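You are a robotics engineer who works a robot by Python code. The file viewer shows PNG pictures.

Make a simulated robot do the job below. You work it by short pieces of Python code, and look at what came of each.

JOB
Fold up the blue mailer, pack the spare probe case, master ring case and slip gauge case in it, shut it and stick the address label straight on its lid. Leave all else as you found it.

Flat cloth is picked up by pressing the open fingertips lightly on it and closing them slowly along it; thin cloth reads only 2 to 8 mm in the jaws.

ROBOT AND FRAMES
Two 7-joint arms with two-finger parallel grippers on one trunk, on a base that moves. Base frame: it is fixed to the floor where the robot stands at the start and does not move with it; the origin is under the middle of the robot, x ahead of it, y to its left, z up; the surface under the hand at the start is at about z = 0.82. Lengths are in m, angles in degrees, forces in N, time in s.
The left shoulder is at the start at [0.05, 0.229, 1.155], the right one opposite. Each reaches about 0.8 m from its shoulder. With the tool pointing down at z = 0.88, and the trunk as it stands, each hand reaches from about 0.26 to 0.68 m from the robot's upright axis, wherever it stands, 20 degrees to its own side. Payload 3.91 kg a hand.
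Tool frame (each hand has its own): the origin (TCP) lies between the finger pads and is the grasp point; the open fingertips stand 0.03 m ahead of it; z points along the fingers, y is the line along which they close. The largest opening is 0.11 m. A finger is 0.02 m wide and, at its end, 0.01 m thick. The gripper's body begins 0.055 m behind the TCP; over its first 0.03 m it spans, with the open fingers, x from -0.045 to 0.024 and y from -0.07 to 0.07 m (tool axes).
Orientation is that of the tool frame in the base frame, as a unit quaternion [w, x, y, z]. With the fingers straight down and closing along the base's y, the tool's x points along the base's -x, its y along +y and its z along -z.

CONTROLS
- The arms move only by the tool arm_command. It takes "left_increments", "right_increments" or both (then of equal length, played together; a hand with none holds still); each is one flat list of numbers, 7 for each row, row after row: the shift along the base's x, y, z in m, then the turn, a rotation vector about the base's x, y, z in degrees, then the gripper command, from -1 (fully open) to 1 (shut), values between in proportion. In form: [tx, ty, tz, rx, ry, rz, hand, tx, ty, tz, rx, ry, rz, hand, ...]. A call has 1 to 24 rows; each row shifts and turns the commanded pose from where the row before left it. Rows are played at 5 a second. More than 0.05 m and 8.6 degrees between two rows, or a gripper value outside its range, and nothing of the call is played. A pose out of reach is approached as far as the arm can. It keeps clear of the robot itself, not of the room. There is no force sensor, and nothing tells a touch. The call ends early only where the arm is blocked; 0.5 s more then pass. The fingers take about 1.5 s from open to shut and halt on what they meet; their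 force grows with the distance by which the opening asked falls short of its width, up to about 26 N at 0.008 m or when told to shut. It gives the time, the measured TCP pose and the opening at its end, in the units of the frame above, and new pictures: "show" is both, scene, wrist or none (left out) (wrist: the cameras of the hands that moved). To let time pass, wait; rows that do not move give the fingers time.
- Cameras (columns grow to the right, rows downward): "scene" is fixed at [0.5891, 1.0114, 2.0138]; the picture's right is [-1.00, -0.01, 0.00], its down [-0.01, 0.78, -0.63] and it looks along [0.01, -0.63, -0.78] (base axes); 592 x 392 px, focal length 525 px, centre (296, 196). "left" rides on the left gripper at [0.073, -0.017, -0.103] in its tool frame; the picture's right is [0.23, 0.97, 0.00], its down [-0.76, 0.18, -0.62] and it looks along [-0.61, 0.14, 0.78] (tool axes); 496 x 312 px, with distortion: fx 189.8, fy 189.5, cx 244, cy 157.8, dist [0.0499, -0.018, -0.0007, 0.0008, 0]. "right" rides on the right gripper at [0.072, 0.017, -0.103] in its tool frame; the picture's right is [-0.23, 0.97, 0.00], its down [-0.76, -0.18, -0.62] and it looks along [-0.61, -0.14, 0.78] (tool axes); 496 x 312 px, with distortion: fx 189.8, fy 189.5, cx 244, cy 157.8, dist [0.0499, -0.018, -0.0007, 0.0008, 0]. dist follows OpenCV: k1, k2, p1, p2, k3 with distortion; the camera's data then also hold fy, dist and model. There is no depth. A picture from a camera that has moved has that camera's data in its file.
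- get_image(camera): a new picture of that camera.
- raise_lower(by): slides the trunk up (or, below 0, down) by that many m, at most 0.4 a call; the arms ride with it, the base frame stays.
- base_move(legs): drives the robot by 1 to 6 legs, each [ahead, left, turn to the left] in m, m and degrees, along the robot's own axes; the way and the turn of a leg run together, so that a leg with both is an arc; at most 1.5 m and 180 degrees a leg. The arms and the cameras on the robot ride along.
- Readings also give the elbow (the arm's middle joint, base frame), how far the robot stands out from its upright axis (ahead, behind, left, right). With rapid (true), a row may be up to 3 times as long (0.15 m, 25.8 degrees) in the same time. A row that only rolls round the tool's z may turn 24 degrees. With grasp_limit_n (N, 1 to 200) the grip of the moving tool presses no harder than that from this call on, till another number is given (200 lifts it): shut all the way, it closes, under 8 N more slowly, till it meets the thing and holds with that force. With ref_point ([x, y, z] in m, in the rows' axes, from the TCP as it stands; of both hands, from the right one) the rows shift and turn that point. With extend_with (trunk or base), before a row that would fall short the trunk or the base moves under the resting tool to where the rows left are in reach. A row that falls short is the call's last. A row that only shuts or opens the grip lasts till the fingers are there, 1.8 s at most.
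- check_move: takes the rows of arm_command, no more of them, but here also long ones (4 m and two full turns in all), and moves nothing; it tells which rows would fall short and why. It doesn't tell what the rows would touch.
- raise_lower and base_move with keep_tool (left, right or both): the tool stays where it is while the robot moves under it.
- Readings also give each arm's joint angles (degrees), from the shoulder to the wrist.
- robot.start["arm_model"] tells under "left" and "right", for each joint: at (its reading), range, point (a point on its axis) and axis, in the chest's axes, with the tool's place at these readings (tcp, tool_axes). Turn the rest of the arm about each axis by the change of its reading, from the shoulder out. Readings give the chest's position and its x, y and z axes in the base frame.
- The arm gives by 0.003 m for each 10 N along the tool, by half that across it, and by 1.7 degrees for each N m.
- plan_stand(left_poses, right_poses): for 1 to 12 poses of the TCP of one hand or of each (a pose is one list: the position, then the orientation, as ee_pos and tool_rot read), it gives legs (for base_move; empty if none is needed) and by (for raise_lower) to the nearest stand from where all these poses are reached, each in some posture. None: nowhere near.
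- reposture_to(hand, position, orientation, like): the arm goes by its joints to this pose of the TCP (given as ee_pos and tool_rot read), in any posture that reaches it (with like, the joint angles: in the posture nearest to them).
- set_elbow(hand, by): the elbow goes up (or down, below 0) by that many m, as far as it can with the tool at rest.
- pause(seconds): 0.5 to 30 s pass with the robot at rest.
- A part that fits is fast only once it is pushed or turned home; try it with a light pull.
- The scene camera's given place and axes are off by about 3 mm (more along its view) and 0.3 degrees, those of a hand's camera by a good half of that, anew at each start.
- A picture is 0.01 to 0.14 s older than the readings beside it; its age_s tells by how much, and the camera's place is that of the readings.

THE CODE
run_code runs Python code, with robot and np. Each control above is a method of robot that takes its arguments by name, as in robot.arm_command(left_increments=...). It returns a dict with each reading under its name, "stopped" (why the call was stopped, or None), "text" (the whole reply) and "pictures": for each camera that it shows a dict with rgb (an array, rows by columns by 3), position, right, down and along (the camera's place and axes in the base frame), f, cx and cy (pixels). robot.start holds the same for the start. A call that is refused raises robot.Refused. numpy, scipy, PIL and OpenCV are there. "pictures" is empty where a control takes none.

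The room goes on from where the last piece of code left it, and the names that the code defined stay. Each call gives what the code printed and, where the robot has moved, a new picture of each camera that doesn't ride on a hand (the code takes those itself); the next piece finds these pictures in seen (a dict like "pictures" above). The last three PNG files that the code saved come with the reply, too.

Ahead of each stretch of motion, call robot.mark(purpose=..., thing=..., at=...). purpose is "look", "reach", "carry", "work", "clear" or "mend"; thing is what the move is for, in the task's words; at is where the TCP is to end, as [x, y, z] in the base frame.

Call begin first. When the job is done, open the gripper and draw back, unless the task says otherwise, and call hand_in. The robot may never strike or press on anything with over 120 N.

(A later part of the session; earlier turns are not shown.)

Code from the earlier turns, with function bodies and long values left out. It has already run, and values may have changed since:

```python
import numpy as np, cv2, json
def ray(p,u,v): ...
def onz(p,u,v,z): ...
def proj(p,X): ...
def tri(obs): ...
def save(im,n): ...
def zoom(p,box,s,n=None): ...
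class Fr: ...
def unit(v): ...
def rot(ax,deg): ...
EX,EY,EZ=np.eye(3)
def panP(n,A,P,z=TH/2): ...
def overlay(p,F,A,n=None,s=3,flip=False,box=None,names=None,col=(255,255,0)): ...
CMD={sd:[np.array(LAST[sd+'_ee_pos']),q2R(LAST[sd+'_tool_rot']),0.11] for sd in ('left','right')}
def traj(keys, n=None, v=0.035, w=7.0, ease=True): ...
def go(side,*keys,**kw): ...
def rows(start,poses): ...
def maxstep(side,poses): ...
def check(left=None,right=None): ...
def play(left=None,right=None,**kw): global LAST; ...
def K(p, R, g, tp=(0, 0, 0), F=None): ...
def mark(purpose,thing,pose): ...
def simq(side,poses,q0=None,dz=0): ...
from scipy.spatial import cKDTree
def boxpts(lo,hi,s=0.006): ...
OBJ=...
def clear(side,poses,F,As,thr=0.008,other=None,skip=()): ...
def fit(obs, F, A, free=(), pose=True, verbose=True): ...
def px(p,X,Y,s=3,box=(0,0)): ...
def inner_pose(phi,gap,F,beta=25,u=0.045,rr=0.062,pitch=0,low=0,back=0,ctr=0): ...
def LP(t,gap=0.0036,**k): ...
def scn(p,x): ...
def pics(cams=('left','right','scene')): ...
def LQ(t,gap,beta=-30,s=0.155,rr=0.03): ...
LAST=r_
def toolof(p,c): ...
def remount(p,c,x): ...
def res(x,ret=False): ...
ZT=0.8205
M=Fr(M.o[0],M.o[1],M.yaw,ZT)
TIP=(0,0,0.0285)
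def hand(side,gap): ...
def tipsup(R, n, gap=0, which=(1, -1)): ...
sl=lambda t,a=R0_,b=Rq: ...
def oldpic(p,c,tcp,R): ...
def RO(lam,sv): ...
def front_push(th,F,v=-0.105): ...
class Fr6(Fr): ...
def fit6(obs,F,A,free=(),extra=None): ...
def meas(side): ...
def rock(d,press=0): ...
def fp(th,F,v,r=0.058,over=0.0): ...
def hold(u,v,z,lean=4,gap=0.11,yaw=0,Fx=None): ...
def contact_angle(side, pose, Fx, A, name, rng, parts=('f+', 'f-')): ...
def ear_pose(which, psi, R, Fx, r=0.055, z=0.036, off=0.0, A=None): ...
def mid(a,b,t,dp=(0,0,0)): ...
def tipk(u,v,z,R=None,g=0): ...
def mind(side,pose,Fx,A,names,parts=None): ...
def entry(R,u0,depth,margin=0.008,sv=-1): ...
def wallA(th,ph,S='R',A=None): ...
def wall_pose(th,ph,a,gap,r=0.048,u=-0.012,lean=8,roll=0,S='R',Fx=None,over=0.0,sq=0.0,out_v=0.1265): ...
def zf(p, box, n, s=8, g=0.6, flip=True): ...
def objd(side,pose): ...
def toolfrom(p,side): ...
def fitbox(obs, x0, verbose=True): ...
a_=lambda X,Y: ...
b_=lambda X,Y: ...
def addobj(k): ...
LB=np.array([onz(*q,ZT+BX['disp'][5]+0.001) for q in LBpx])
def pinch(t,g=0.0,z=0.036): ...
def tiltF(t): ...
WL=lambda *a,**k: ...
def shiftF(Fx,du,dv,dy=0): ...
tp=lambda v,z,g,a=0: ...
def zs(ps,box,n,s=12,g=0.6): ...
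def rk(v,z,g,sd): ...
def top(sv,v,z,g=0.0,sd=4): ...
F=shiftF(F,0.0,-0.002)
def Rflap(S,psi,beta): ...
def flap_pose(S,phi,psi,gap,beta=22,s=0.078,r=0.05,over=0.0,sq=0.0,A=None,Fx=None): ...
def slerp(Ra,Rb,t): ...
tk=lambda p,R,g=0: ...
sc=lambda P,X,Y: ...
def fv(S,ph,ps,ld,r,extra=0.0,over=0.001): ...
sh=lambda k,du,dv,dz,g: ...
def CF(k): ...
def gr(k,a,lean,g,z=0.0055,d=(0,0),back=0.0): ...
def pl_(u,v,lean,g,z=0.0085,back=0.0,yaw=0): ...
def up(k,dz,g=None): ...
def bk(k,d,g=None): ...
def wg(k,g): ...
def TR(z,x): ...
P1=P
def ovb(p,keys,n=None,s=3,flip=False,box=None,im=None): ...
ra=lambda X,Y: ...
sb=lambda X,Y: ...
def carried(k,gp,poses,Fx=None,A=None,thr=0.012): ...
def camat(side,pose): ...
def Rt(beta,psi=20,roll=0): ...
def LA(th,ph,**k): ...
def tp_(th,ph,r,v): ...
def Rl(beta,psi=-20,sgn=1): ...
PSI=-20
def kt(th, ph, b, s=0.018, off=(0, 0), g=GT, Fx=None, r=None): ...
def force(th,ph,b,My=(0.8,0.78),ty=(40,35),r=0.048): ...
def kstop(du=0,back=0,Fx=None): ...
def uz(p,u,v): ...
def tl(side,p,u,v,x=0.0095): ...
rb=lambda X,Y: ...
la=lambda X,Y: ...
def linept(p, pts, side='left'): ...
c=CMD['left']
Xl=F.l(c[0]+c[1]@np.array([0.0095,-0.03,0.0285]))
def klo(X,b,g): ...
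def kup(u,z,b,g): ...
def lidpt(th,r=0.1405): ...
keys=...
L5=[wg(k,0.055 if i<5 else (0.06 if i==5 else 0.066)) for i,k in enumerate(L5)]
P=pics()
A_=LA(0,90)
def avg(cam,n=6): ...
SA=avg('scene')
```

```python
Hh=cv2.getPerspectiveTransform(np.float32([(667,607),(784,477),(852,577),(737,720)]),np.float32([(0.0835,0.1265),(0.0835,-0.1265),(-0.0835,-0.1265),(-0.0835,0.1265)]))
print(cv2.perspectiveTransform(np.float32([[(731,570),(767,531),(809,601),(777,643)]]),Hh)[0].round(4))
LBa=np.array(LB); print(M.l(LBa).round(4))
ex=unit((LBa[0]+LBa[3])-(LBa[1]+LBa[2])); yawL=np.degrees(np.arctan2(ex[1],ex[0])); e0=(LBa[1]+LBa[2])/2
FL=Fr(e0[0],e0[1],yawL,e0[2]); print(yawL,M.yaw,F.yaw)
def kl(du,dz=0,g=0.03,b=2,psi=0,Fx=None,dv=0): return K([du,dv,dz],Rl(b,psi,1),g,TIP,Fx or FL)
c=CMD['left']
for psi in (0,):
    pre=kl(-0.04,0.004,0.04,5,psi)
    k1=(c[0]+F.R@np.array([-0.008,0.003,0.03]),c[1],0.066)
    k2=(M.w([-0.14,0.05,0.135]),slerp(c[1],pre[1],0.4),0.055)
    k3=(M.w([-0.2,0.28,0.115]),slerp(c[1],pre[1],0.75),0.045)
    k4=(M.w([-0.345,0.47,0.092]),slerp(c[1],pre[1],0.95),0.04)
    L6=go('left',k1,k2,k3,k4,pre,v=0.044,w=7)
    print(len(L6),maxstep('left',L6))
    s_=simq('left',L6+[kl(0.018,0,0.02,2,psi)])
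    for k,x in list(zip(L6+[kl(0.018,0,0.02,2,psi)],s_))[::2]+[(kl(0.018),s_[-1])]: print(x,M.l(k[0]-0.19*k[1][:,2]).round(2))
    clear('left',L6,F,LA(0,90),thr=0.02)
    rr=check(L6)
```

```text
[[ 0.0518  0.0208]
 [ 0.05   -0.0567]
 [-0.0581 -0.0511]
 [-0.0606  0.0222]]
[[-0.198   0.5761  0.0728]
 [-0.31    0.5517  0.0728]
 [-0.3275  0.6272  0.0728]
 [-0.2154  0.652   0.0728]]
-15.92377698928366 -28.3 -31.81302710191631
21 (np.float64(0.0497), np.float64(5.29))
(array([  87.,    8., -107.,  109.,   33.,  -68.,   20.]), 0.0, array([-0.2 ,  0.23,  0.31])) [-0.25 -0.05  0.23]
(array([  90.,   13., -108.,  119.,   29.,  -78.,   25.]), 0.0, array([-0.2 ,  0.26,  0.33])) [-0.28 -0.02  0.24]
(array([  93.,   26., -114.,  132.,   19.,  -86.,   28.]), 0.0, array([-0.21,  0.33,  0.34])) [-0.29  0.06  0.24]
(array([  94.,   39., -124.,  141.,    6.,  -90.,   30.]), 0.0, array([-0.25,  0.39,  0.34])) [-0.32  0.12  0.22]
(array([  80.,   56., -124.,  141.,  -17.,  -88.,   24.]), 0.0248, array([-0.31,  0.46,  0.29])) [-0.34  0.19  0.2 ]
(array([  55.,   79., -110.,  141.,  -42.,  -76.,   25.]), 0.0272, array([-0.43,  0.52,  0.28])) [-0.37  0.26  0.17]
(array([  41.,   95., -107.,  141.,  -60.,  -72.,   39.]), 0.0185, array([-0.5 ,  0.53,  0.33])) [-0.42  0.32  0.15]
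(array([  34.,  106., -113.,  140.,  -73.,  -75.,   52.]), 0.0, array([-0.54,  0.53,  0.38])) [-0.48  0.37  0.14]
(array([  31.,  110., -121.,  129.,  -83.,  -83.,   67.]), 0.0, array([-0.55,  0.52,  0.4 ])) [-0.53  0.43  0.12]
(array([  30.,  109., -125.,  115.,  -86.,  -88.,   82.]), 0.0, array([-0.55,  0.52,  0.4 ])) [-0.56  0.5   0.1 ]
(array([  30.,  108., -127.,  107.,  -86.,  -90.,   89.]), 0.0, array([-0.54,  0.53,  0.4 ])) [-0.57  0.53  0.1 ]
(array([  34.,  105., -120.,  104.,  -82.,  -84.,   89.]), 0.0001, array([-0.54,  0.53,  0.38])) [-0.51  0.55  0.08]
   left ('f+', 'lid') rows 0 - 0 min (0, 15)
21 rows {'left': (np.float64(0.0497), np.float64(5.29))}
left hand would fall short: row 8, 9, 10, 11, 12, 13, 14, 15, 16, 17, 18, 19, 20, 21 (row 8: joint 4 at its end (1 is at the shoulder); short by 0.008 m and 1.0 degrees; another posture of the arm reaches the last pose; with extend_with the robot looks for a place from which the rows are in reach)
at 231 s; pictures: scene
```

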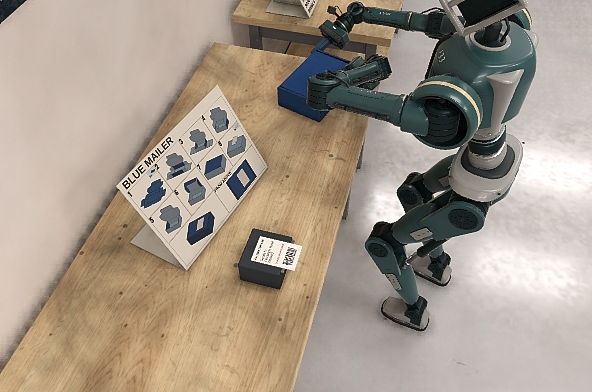

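```python
def kw(wr,yaw,b,g):  # by wrist place (M), heading in M, pitch
    R_=M.R@rot(EZ,yaw)@Rl(b,0,1); return (M.w(np.array(wr,float))+0.19*R_[:,2],R_,g)
SH=M.l(np.array(LAST['chest position'])+np.array(LAST['chest axes']).T@np.array([0,0.229,0])); print(SH,M.l(c[0]-0.19*c[1][:,2]))
pre=kl(-0.04,0.003,0.04,4)
k1=(c[0]+F.R@np.array([-0.008,0.004,0.028]),slerp(c[1],pre[1],0.06),0.066)
L6=go('left',k1,kw([-0.30,0.05,0.19],-14,22,0.06),kw([-0.335,0.19,0.125],-2,8,0.05),kw([-0.43,0.35,0.10],8,4,0.04),kw([-0.55,0.47,0.093],12,4,0.04),pre,v=0.04,w=7)
print(len(L6),maxstep('left',L6))
s_=simq('left',L6)
for k,x in list(zip(L6,s_))[::2]: print(x,M.l(k[0]).round(2),round(np.linalg.norm(M.l(k[0]-0.19*k[1][:,2])-SH),3))
clear('left',L6,F,LA(0,90),thr=0.02)
rr=check(L6+[kl(0.018,0,0.02,2)])
```

```text
[-0.55643962  0.22603356  0.3317771 ] [-0.24877456 -0.05098678  0.20541791]
23 (np.float64(0.0404), np.float64(6.75))
(array([  86.,    7., -107.,  109.,   31.,  -70.,   22.]), 0.0, array([-0.2 ,  0.23,  0.31])) [-0.14 -0.12  0.09] 0.422
(array([  89.,   10., -111.,  118.,   22.,  -80.,   26.]), 0.0, array([-0.2 ,  0.25,  0.32])) [-0.14 -0.08  0.11] 0.385
(array([  92.,   19., -122.,  127.,    7.,  -88.,   28.]), 0.0, array([-0.2 ,  0.29,  0.33])) [-0.13 -0.    0.12] 0.346
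(array([  91.,   28., -131.,  132.,   -7.,  -94.,   32.]), 0.0, array([-0.22,  0.34,  0.33])) [-0.13  0.07  0.11] 0.322
(array([  90.,   38., -142.,  134.,  -22.,  -98.,   37.]), 0.0, array([-0.25,  0.39,  0.32])) [-0.14  0.15  0.1 ] 0.31
(array([  84.,   55., -144.,  137.,  -39.,  -97.,   34.]), 0.0, array([-0.31,  0.46,  0.29])) [-0.16  0.22  0.1 ] 0.294
(array([  78.,   75., -144.,  138.,  -54.,  -88.,   35.]), 0.0, array([-0.4 ,  0.51,  0.3 ])) [-0.2   0.29  0.09] 0.284
(array([  74.,   92., -144.,  135.,  -67.,  -79.,   42.]), 0.0002, array([-0.5 ,  0.53,  0.32])) [-0.23  0.36  0.09] 0.288
(array([  70.,  107., -144.,  131.,  -79.,  -71.,   54.]), 0.0, array([-0.57,  0.53,  0.34])) [-0.28  0.42  0.08] 0.3
(array([  64.,  116., -144.,  124.,  -91.,  -72.,   68.]), 0.0, array([-0.61,  0.51,  0.37])) [-0.34  0.47  0.08] 0.32
(array([  61.,  119., -143.,  113.,  -96.,  -74.,   82.]), 0.0, array([-0.63,  0.51,  0.39])) [-0.38  0.54  0.08] 0.363
(array([  61.,  119., -142.,  106.,  -98.,  -75.,   89.]), 0.0, array([-0.62,  0.51,  0.39])) [-0.39  0.57  0.08] 0.391
   left ('f+', 'lid') rows 0 - 0 min (0, 16)
   left ('f-', 'front') rows 2 - 6 min (4, 0)
   left ('f-', 'lid') rows 3 - 5 min (4, 9)
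   left ('f-', 'tuck') rows 3 - 5 min (4, 9)
   left ('f-', 'eFL') rows 5 - 6 min (5, 3)
   left ('f-', 'fL') rows 5 - 5 min (5, 11)
   left ('f-', 'sL') rows 5 - 6 min (5, 6)
   left ('f-', 'tL') rows 5 - 6 min (5, 6)
   left ('f-', 'iL') rows 5 - 5 min (5, 6)
24 rows {'left': (np.float64(0.0581), np.float64(6.75))}
every row is in reach
at 231 s; pictures: scene
```

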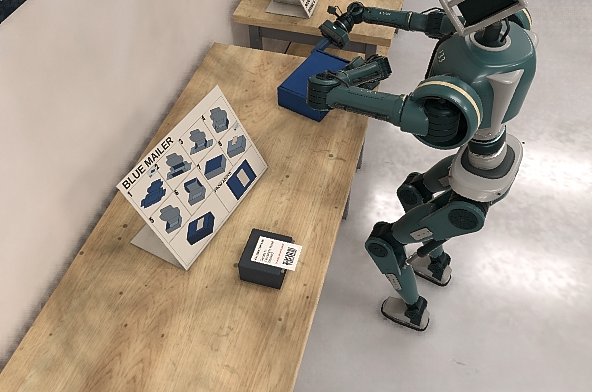

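```python
k1=(c[0]+F.R@np.array([-0.012,0.004,0.028]),slerp(c[1],pre[1],0.04),0.066)
L6=go('left',k1,kw([-0.312,0.05,0.205],-14,25,0.055),kw([-0.35,0.19,0.13],-2,9,0.045),kw([-0.435,0.35,0.10],8,4,0.04),kw([-0.55,0.47,0.093],12,4,0.04),pre,n=22,v=0.04,w=7)
A0=LA(0,90)
clear('left',L6,F,A0,thr=0.02)
def kr(u,v,z,b=65,psi=0,g=0.0,Fx=None): return K([u,v,z],Rflap('R',psi,b),g,TIP,Fx or F)
cr=CMD['right']
RW=kr(0.045,-0.06,0.14,60,10)
R6=go('right',bk((cr[0]+F.R@np.array([0.006,0,0.004]),cr[1],0),0.02),kr(0.09,-0.125,0.11,38,17),RW,n=12)
clear('right',R6,F,A0,thr=0.012,other=L6)
print(simq('right',R6+[kr(0.04,-0.018,0.08),kr(-0.05,-0.018,0.08)])[-3:])
rr=check(L6,R6)
# way back, on paper
plc=K([-0.0415,-0.018,0.092],Rl(7,0,1),0,TIP,F)
Lb=traj([kl(0.018,0,0,2),kl(-0.04,0.025,0,2),kw([-0.53,0.42,0.11],4,2,0),kw([-0.43,0.28,0.105],-6,2,0),kw([-0.34,0.1,0.12],-8,2,0),up(plc,0.02),plc],v=0.04)
q0=simq('left',L6)[-1][0]
for k,x in list(zip(Lb,simq('left',Lb,q0)))[::3]+[(plc,simq('left',Lb,q0)[-1])]: print(x,round(np.linalg.norm(M.l(k[0]-0.19*k[1][:,2])-SH),3))
ix=lambda T_,n:[T_[i] for i in np.linspace(0,len(T_)-1,n).round().astype(int)]
print(robot.check_move(left_increments=rows(CMD['left'],ix(L6,11)+ix(Lb,13)))['text'])
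```

```text
left ('f+', 'lid') rows 0 - 0 min (0, 15)
   left ('f-', 'front') rows 3 - 5 min (4, 18)
   right ('f-', 'back') rows 0 - 2 min (0, 5)
   right ('f-', 'eBR') rows 0 - 2 min (0, 5)
   right ('f-', 'sR') rows 0 - 2 min (0, 6)
   right ('f-', 'tR') rows 0 - 2 min (2, 10)
   right ('f-', 'iR') rows 0 - 0 min (0, 12)
[(array([ 75.,  33., -66.,  74., -86.,  80., -42.]), 0.0001, array([-0.27, -0.4 ,  0.27])), (array([ 74.,  24., -70.,  66., -89.,  79., -51.]), 0.0001, array([-0.25, -0.36,  0.26])), (array([ 69.,  36., -71.,  94., -92.,  77., -36.]), 0.0, array([-0.29, -0.41,  0.25]))]
22 rows {'left': (np.float64(0.0429), np.float64(6.95)), 'right': (np.float64(0.0185), np.float64(3.96))}
every row is in reach
(array([  62.,  117., -138.,  105.,  -95.,  -72.,   89.]), 0.0, array([-0.61,  0.51,  0.38])) 0.401
(array([  58.,  123., -140.,  115., -102.,  -75.,   85.]), 0.0, array([-0.63,  0.5 ,  0.4 ])) 0.354
(array([  63.,  115., -144.,  132.,  -97.,  -71.,   61.]), 0.0, array([-0.61,  0.51,  0.37])) 0.284
(array([  65.,   90., -144.,  139.,  -80.,  -81.,   40.]), 0.0, array([-0.49,  0.53,  0.31])) 0.263
(array([  66.,   63., -135.,  140.,  -60.,  -94.,   26.]), 0.0, array([-0.36,  0.49,  0.26])) 0.272
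(array([  66.,   40., -121.,  133.,  -42., -100.,   18.]), 0.0, array([-0.28,  0.4 ,  0.22])) 0.311
(array([  64.,   16., -108.,  114.,  -27., -101.,   12.]), 0.0, array([-0.23,  0.28,  0.19])) 0.396
(array([  63.,    2., -103.,   99.,  -21., -100.,    9.]), 0.0001, array([-0.23,  0.2 ,  0.18])) 0.455
(array([  61.,    2., -104.,   97.,  -22.,  -99.,   11.]), 0.0, array([-0.24,  0.2 ,  0.18])) 0.462
every row is in reach
at 231 s; pictures: scene
```

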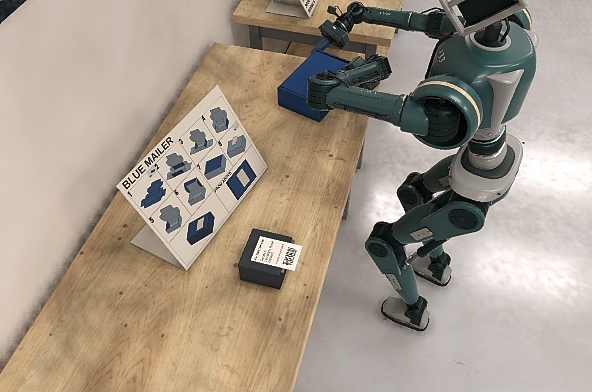

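```python
mark('reach','address label',kl(0.018,0,0.02,2))
r=play(L6,R6)
P=pics(); P12=P
im=overlay(P['left'],F,A0,names=[])
for X in np.vstack([np.linspace(LBa[i],LBa[(i+1)%4],15) for i in range(4)]):
    u_,v_=(proj(P['left'],X[None])[0]+.5)*3-.5; cv2.circle(im,(int(u_),int(v_)),1,(255,0,0),-1)
ovb(P['left'],['disp'],'a.png',im=im)
overlay(P['right'],F,A0,'b.png',names=['lid','back','sR','sL','front'])
overlay(P['scene'],F,A0,'c.png',s=8,box=(245,0,375,130),names=['lid','back','sL','front'])
```

```text
left M [-0.3857  0.5751  0.0779] meas-cmd mm [-0.1  0.4  0.2] fk-cmd [-2.5  0.6  8.4] rot [-0.1 -0.1 -0.2] gap 0.0401 q [31.7, 107.6, -128.3, 106.1, -86.1, -91.3, 89.5]
right M [ 0.0036 -0.1619  0.165 ] meas-cmd mm [-1.8 -1.3  0.3] fk-cmd [-1.2 -0.8  7.5] rot [ 0.2 -0.4 -0.3] gap 0.0002 q [75.5, 33.8, -65.6, 74.8, -86.1, 79.1, -42.1]
t 235.3 chest [0.0924, -0.1102, 1.1507] stopped None
at 235 s; pictures: scene, a.png, b.png, c.png
```

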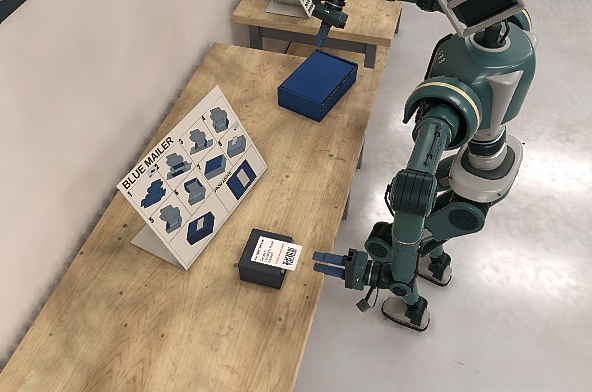

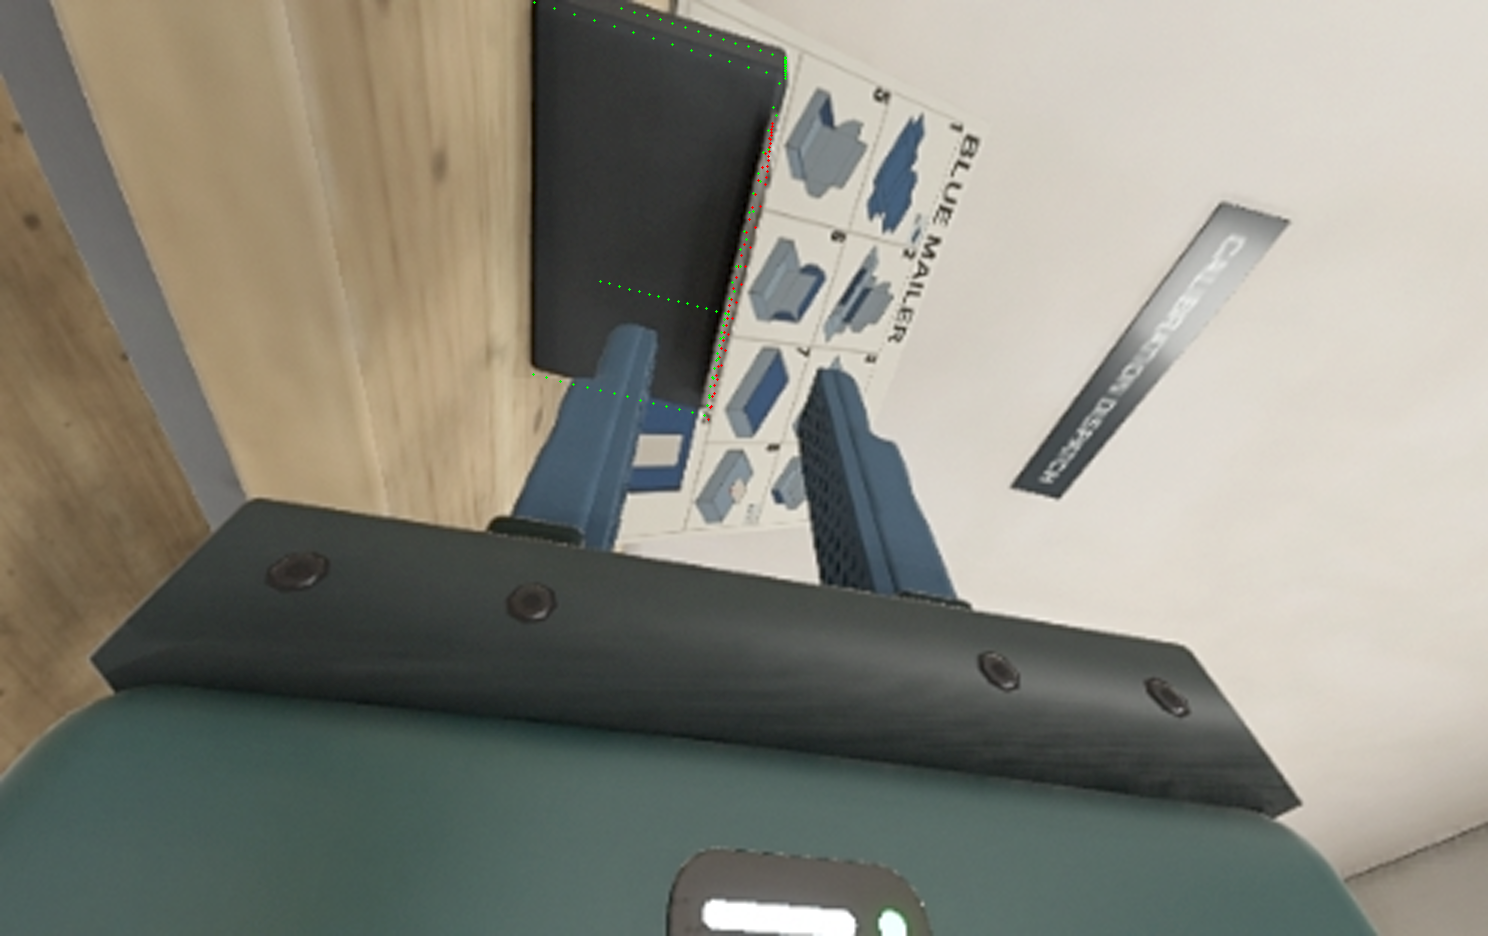

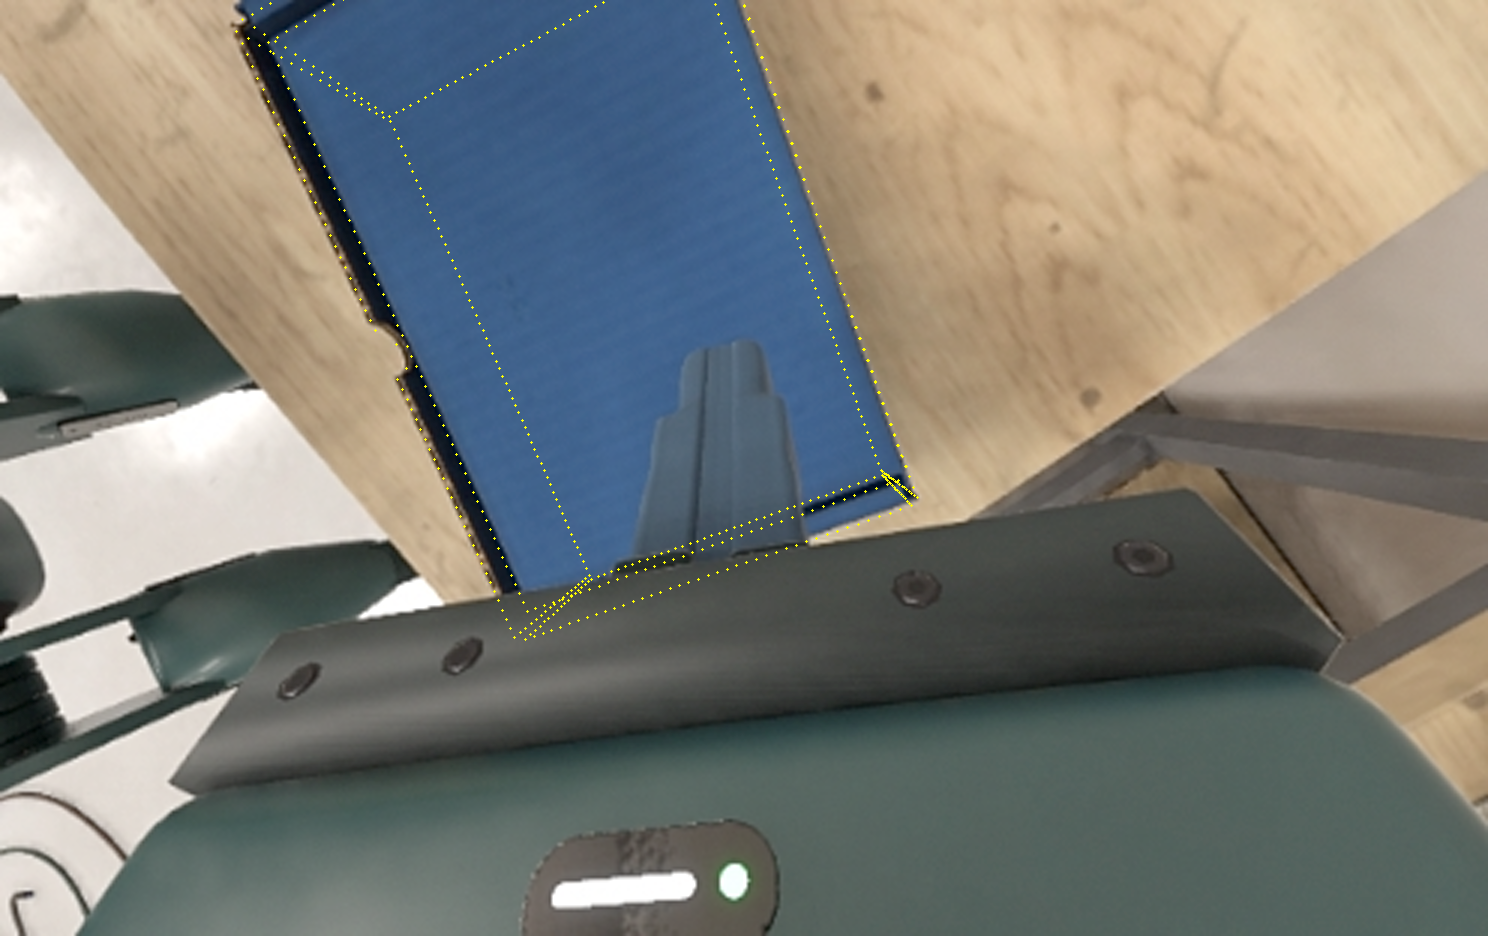

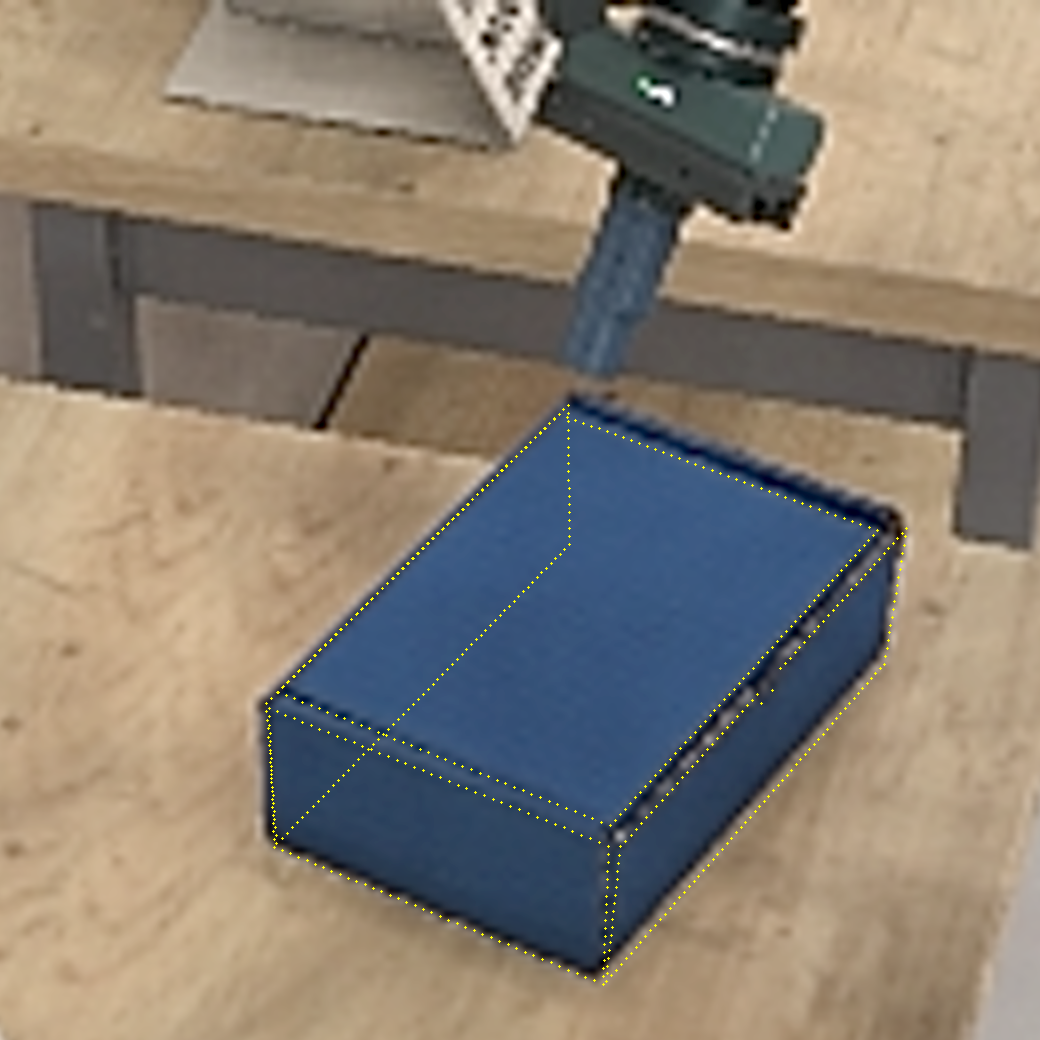

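```python
LA_=avg('left'); SA=avg('scene')
zoom(LA_,(215,10,285,150),8,'a.png')
zoom(SA,(228,218,362,300),8,'b.png')
print(FL.l(LA_['position']).round(4))
```

```text
[-0.1701  0.0723 -0.0048]
at 235 s; pictures: a.png, b.png
```

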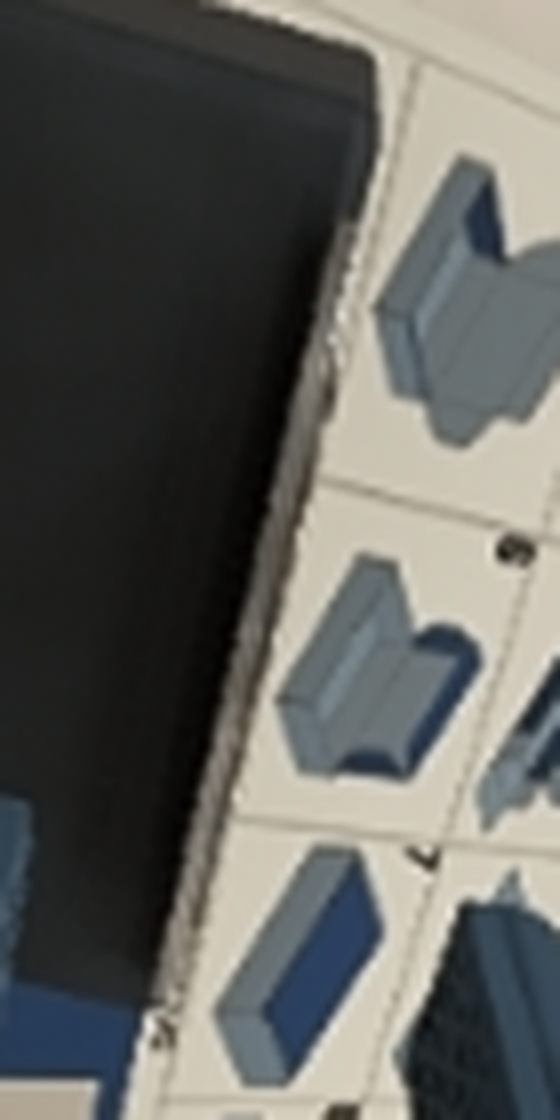

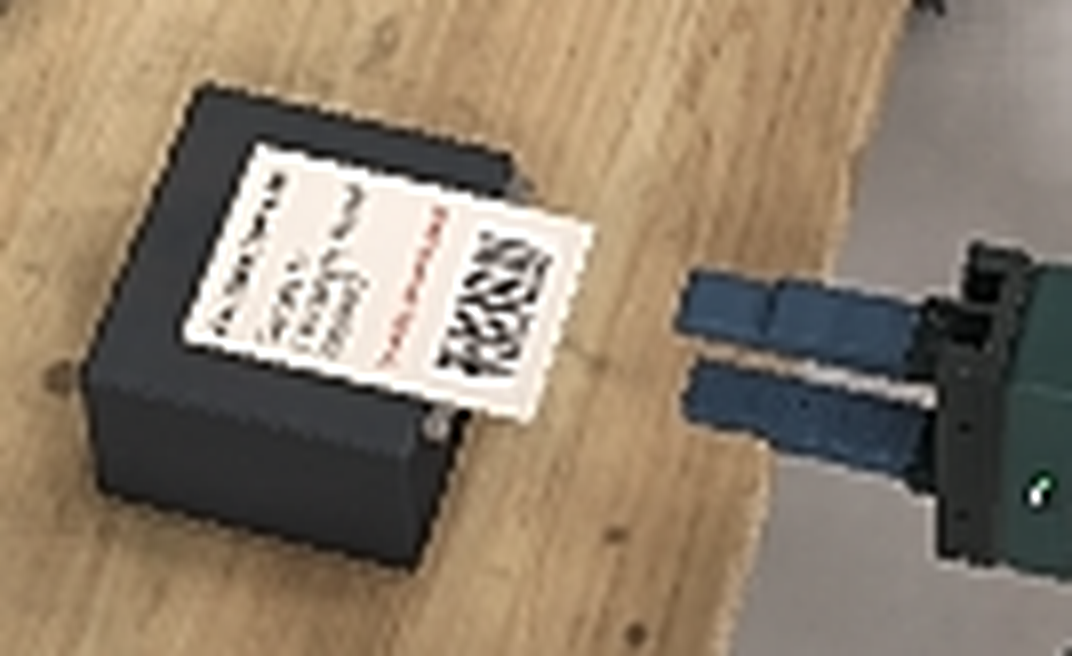

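```python
la=lambda X,Y:px(LA_,X,Y,8,(215,10)); sb=lambda X,Y:px(SA,X,Y,8,(228,218))
for nm,o in dict(nearL=[la(335,378),sb(532,420)],nearR=[la(168,1045),sb(596,226)],rodL=[la(347,225),sb(434,428)],rodR=[la(165,1000),sb(524,186)],topL=[la(378,115),sb(408,452)]).items():
    X,e=tri(o); print(nm,FL.l(X).round(4),np.round(e,4))
for X,Y in ((532,420),(596,226),(256,143),(183,339)): print(FL.l(onz(*sb(X,Y),FL.o[2])).round(4))
for X,Y in ((335,378),(290,560),(230,800),(168,1045)):
    o_,d_=ray(*la(X,Y)); o_=FL.l(o_); d_=FL.R.T@d_; print((o_+d_*(0-o_[0])/d_[0]).round(4))
t,R_,g_=meas('left')
print('fingertips',[FL.l(t+R_@np.array([0,y_,0.0285])).round(4) for y_ in (0.0295,-0.02)],[FL.l(onz(*sb(X,Y),FL.o[2]+z_)).round(4) for X,Y,z_ in ((683,300,0.0325),(690,383,-0.017))])
```

```text
nearL [-0.0006  0.0403  0.0013] [0.002 0.002]
nearR [-0.     -0.0387 -0.0002] [0.0006 0.0006]
rodL [ 0.028   0.05   -0.0007] [0.0016 0.0016]
rodR [ 0.0269 -0.0483 -0.0016] [0.0008 0.0008]
topL [ 0.0331  0.0601 -0.0003] [0.0012 0.0012]
[-0.0005  0.0373  0.    ]
[ 0.0002 -0.038   0.    ]
[ 0.1158 -0.0385  0.    ]
[0.1136 0.0394 0.    ]
[0.     0.0419 0.0004]
[0.     0.0243 0.0004]
[ 0.     -0.0036  0.0003]
[ 0.     -0.0393  0.    ]
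fingertips [array([-0.038 ,  0.0003,  0.0326]), array([-0.0414,  0.0002, -0.0168])] [array([-0.0389,  0.0022,  0.0325]), array([-0.0418,  0.0003, -0.017 ])]
at 235 s; pictures: none, as the robot has not moved
```

```python
gL=kl(0.019,0.0003,0.016,2)
L7=go('left',kl(-0.01,0.001,0.022,2.5),gL,v=0.02)
print([mind('left',k,F,A0,['table'])[0].round(4) for k in L7])
r=play(L7+[wg(gL,0)])
if not r['stopped']:
    mark('carry','address label',plc)
    r=play(go('left',kl(0.008,0.022,0,2),n=4))
    P=pics(); P13=P
    zoom(P['left'],(150,0,350,200),5,'a.png')
    zoom(P['scene'],(228,208,362,300),8,'b.png')
```

```text
[np.float64(0.0453), np.float64(0.0399), np.float64(0.0223), np.float64(0.0131), np.float64(0.0111)]
left M [-0.3284  0.5878  0.075 ] meas-cmd mm [-0.3  0.4  0.9] fk-cmd [-1.3  1.7  9.5] rot [ 0.1 -1.1  0.4] gap 0.0001 q [34.6, 105.3, -120.7, 103.3, -82.2, -84.4, 88.7]
right M [ 0.0034 -0.1621  0.1649] meas-cmd mm [-2.1 -1.5  0.2] fk-cmd [-1.2 -0.7  7.6] rot [ 0.2 -0.4 -0.2] gap 0.0002 q [75.5, 33.8, -65.6, 74.8, -86.1, 79.1, -42.1]
t 237.4 chest [0.0921, -0.1104, 1.1507] stopped None
left M [-0.3399  0.5854  0.0949] meas-cmd mm [-1.1  0.4 -0.9] fk-cmd [-1.8  0.4  7.5] rot [-0.1 -0.2  0.3] gap 0.0001 q [33.3, 110.2, -119.5, 107.3, -84.3, -83.0, 89.2]
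right M [ 0.0036 -0.1619  0.165 ] meas-cmd mm [-1.8 -1.3  0.3] fk-cmd [-0.9 -0.8  8.4] rot [ 0.2 -0.4 -0.3] gap 0.0002 q [75.6, 33.8, -65.6, 74.8, -86.1, 79.1, -42.1]
t 238.6 chest [0.0924, -0.1102, 1.1506] stopped None
at 239 s; pictures: scene, a.png, b.png
```

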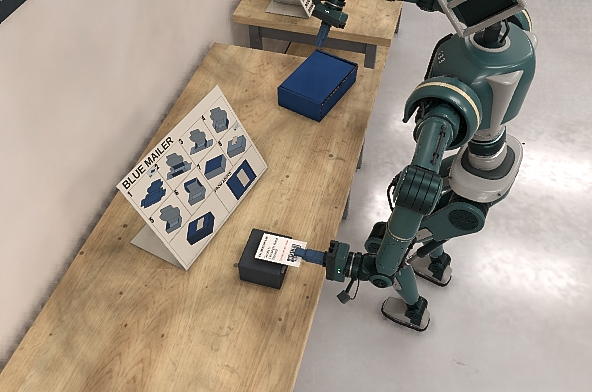

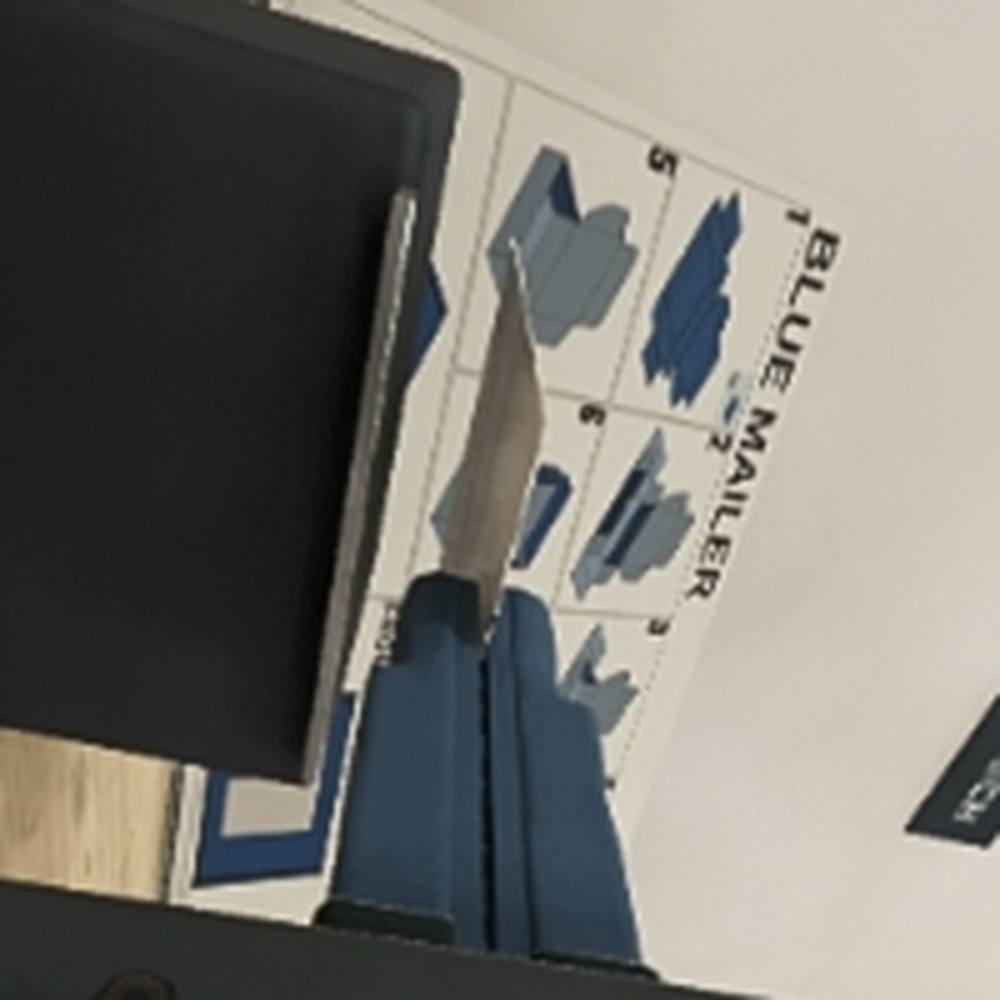

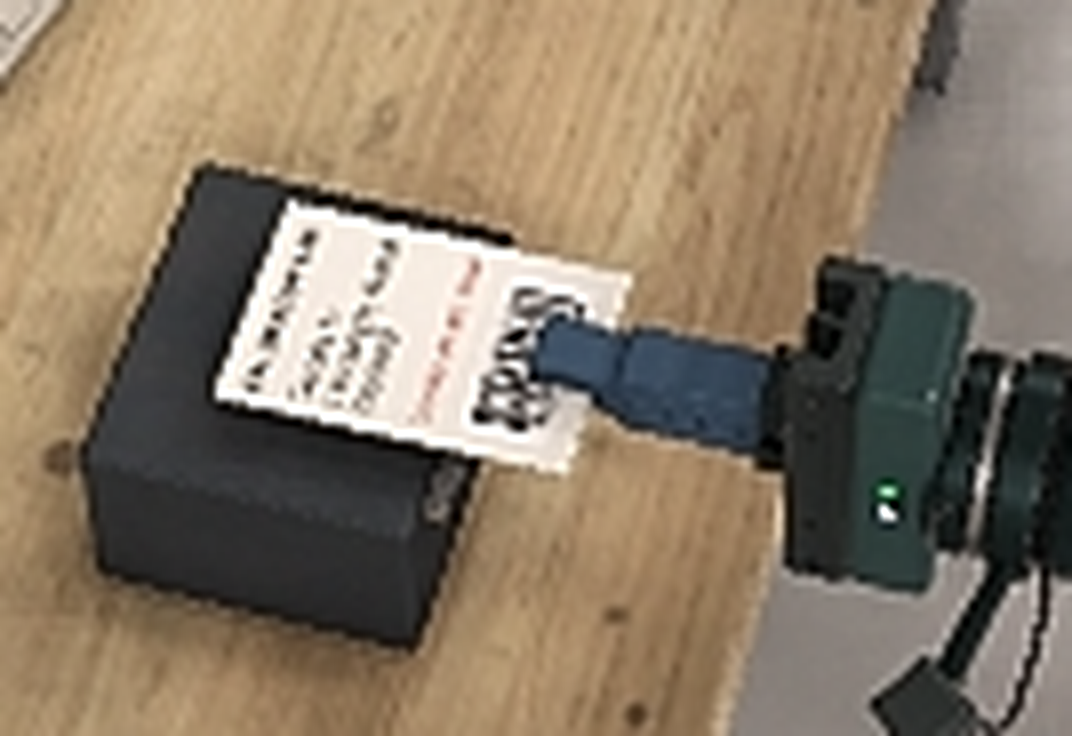

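```python
la=lambda X,Y:px(P['left'],X,Y,5,(150,0)); sb=lambda X,Y:px(P['scene'],X,Y,8,(228,208))
t,R_,g_=meas('left')
for nm,o in dict(farL=[la(515,238),sb(215,395)],nearL=[la(543,425),sb(567,472)],nearR=[la(485,650),sb(633,273)]).items():
    X,e=tri(o); print(nm,FL.l(X).round(4),(R_.T@(X-t)).round(4),np.round(e,4))
for X,Y in ((290,200),(215,395),(567,472),(633,273)): print(FL.l(onz(*sb(X,Y),FL.o[2]+0.0215)).round(4))
RA=avg('right')
im=cv2.resize(RA['rgb'],None,fx=3,fy=3,interpolation=cv2.INTER_CUBIC); save((255*(im/255.)**0.6).astype(np.uint8),'a.png')
```

```text
farL [0.102  0.0397 0.0178] [ 0.0384 -0.0003  0.1238] [0.0008 0.0008]
nearL [-0.0116  0.0385  0.0213] [ 0.0378 -0.0004  0.0101] [0.0011 0.0011]
nearR [-0.0056 -0.0132  0.031 ] [-0.014   0.0093  0.0156] [0.0188 0.0188]
[ 0.1021 -0.0361  0.0215]
[0.101  0.0409 0.0215]
[-0.0119  0.0373  0.0215]
[-0.0116 -0.0393  0.0215]
at 239 s; pictures: a.png
```

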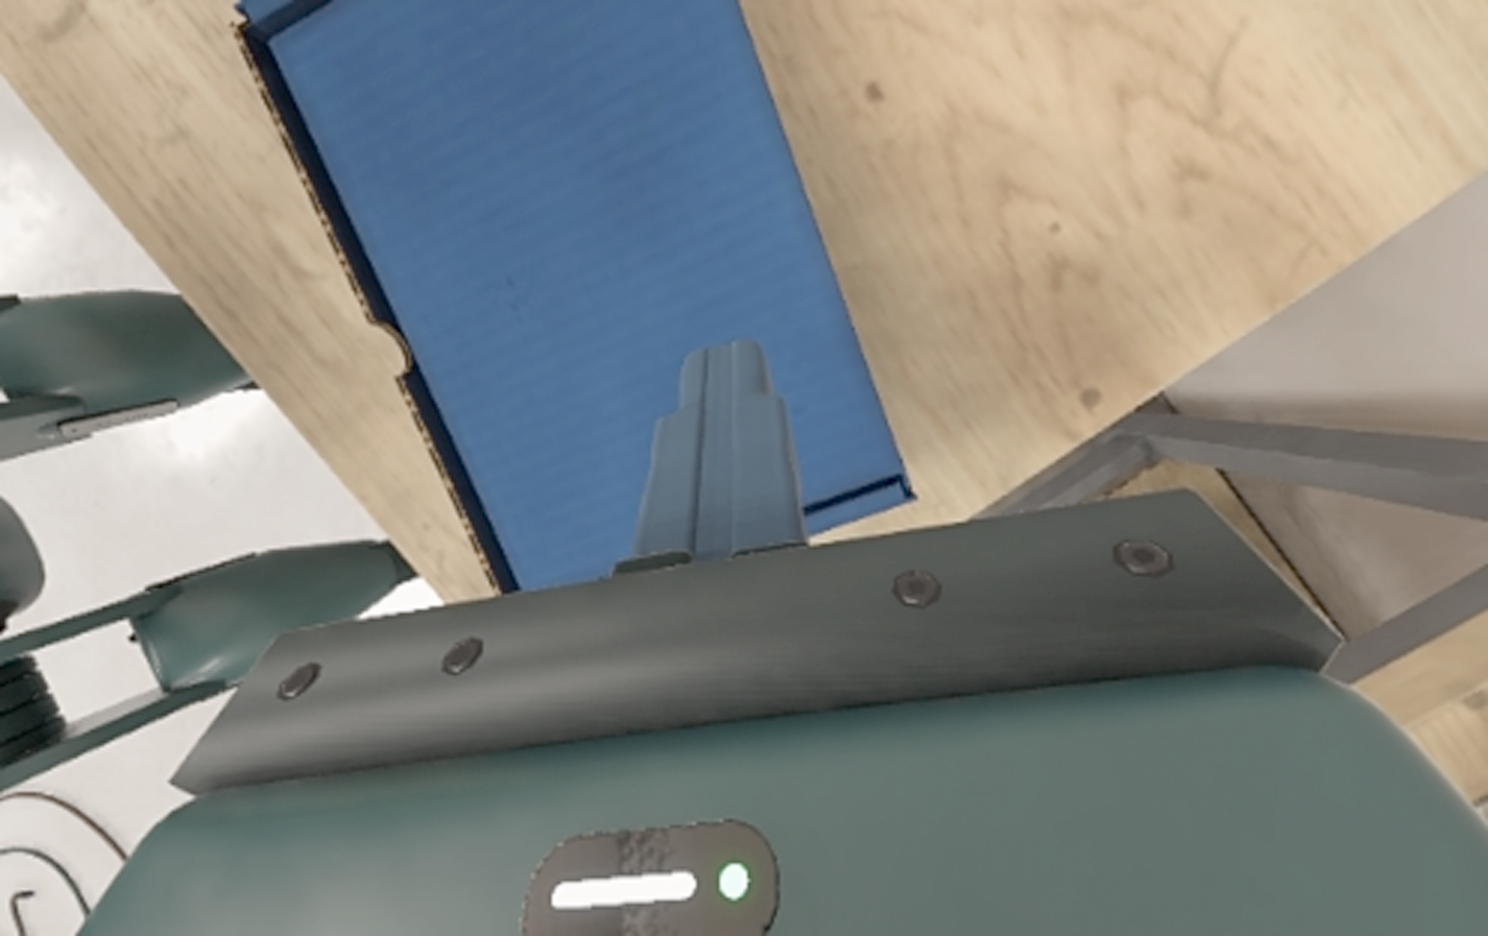

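```python
del OBJ['label']
SA=avg('scene')
ra=lambda X,Y:px(RA,X,Y)
for nm,(X,Y,z_) in dict(lidFL=(270,41,0.076),lidBR=(903,474,0.078),back=(740,0,0.078),back2=(822,237,0.078),n1=(372,321,0.0765),n2=(400,377,0.0765),front=(519,588,0.076),front2=(385,308,0.076),sideR=(806,515,0.078),sideR2=(898,484,0.078),wallR=(915,497,0.077)).items(): print(nm,F.l(onz(*ra(X,Y),ZT+z_)).round(4))
LT=boxpts([-0.038,-0.0003,0.010],[0.038,0.0003,0.124],0.005)
def klab(z,b,u=0.0555,v=-0.018,yaw=0,g=0,Fx=None): return K([u,v,z],rot(EZ,yaw)@Rl(b,0,1),g,(0,0,0.124),Fx or F)
hovL=klab(0.097,5)
Lb=go('left',kl(-0.03,0.03,0,2,psi=-3,dv=-0.03),kw([-0.505,0.39,0.11],-2,2,0),kw([-0.415,0.27,0.108],-10,2,0),kw([-0.335,0.11,0.122],-9,3,0),hovL,n=20,v=0.04)
RH=np.vstack(list(hand('right',0).values()))@CMD['right'][1].T+CMD['right'][0]
for i,k in enumerate(Lb):
    W=LT@k[1].T+k[0]; print(i,{n:round(float(cKDTree(O).query(W)[0].min()),3) for n,O in (('board',OBJ['board']),('disp',OBJ['disp']),('rh',RH))},round(W[:,2].min()-ZT,3),round(np.linalg.norm(M.l(k[0]-0.19*k[1][:,2])-SH),3))
clear('left',Lb,F,A0,thr=0.02,other=[tuple(CMD['right'])])
rr=check(Lb)
```

```text
lidFL [-0.0759  0.115   0.076 ]
lidBR [ 0.0828 -0.1128  0.078 ]
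back [0.084  0.0545 0.078 ]
back2 [ 0.0839 -0.0245  0.078 ]
n1 [-0.0854  0.0135  0.0765]
n2 [-0.0846 -0.0096  0.0765]
front [-0.0757 -0.1044  0.076 ]
front2 [-0.0785  0.016   0.076 ]
sideR [ 0.0447 -0.1153  0.078 ]
sideR2 [ 0.08   -0.1157  0.078 ]
wallR [ 0.0841 -0.1226  0.077 ]
0 {'board': 0.192, 'disp': 0.023, 'rh': 0.732} 0.095 0.382
1 {'board': 0.208, 'disp': 0.027, 'rh': 0.709} 0.099 0.365
2 {'board': 0.205, 'disp': 0.027, 'rh': 0.672} 0.099 0.346
3 {'board': 0.196, 'disp': 0.038, 'rh': 0.624} 0.099 0.322
4 {'board': 0.182, 'disp': 0.079, 'rh': 0.571} 0.099 0.299
5 {'board': 0.165, 'disp': 0.12, 'rh': 0.522} 0.099 0.282
6 {'board': 0.146, 'disp': 0.155, 'rh': 0.478} 0.098 0.27
7 {'board': 0.126, 'disp': 0.19, 'rh': 0.434} 0.098 0.264
8 {'board': 0.106, 'disp': 0.228, 'rh': 0.391} 0.097 0.264
9 {'board': 0.097, 'disp': 0.267, 'rh': 0.347} 0.097 0.267
10 {'board': 0.106, 'disp': 0.307, 'rh': 0.307} 0.097 0.272
11 {'board': 0.128, 'disp': 0.347, 'rh': 0.266} 0.1 0.281
12 {'board': 0.157, 'disp': 0.387, 'rh': 0.226} 0.103 0.295
13 {'board': 0.189, 'disp': 0.426, 'rh': 0.187} 0.105 0.315
14 {'board': 0.222, 'disp': 0.466, 'rh': 0.15} 0.105 0.339
15 {'board': 0.256, 'disp': 0.506, 'rh': 0.114} 0.104 0.367
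16 {'board': 0.293, 'disp': 0.546, 'rh': 0.081} 0.102 0.396
17 {'board': 0.332, 'disp': 0.588, 'rh': 0.054} 0.1 0.427
18 {'board': 0.357, 'disp': 0.615, 'rh': 0.042} 0.098 0.449
19 {'board': 0.369, 'disp': 0.627, 'rh': 0.037} 0.097 0.46
   left ('f-', 'front') rows 16 - 19 min (19, 17)
   left ('f-', 'lid') rows 17 - 19 min (19, 16)
   left ('f-', 'tuck') rows 17 - 19 min (19, 16)
20 rows {'left': (np.float64(0.0475), np.float64(2.69))}
every row is in reach
at 239 s; pictures: scene
```

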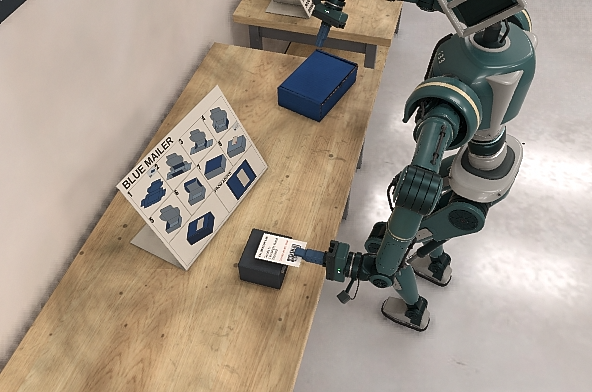

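```python
hovL=klab(0.096,5,u=0.057,v=-0.017)
Lb=go('left',kl(-0.03,0.03,0,2,psi=-3,dv=-0.03),kw([-0.505,0.39,0.11],-2,2,0),kw([-0.415,0.27,0.108],-10,2,0),kw([-0.335,0.11,0.122],-9,3,0),hovL,n=21,v=0.04)
mark('carry','address label',klab(0.078,8,u=0.057,v=-0.017))
r=play(Lb)
P=pics(); P14=P
RA=avg('right')
im=cv2.resize(RA['rgb'],None,fx=3,fy=3,interpolation=cv2.INTER_CUBIC); save((255*(im/255.)**0.8).astype(np.uint8),'a.png')
zoom(P['left'],(150,0,350,200),5,'b.png')
zoom(P['scene'],(265,20,395,130),8,'c.png')
```

```text
left M [-0.1002 -0.0962  0.1064] meas-cmd mm [-0.4  0.8 -0.4] fk-cmd [-1.7 -0.1  6.7] rot [-0.  -0.4  0.1] gap 0.0001 q [49.3, 4.0, -91.4, 97.9, -36.0, -93.3, -1.2]
right M [ 0.0036 -0.1619  0.165 ] meas-cmd mm [-1.8 -1.3  0.3] fk-cmd [-1.  -1.   7.4] rot [ 0.2 -0.4 -0.3] gap 0.0002 q [75.5, 33.8, -65.6, 74.8, -86.2, 79.1, -42.2]
t 243.1 chest [0.0923, -0.1102, 1.1512] stopped None
at 243 s; pictures: scene, a.png, b.png, c.png
```

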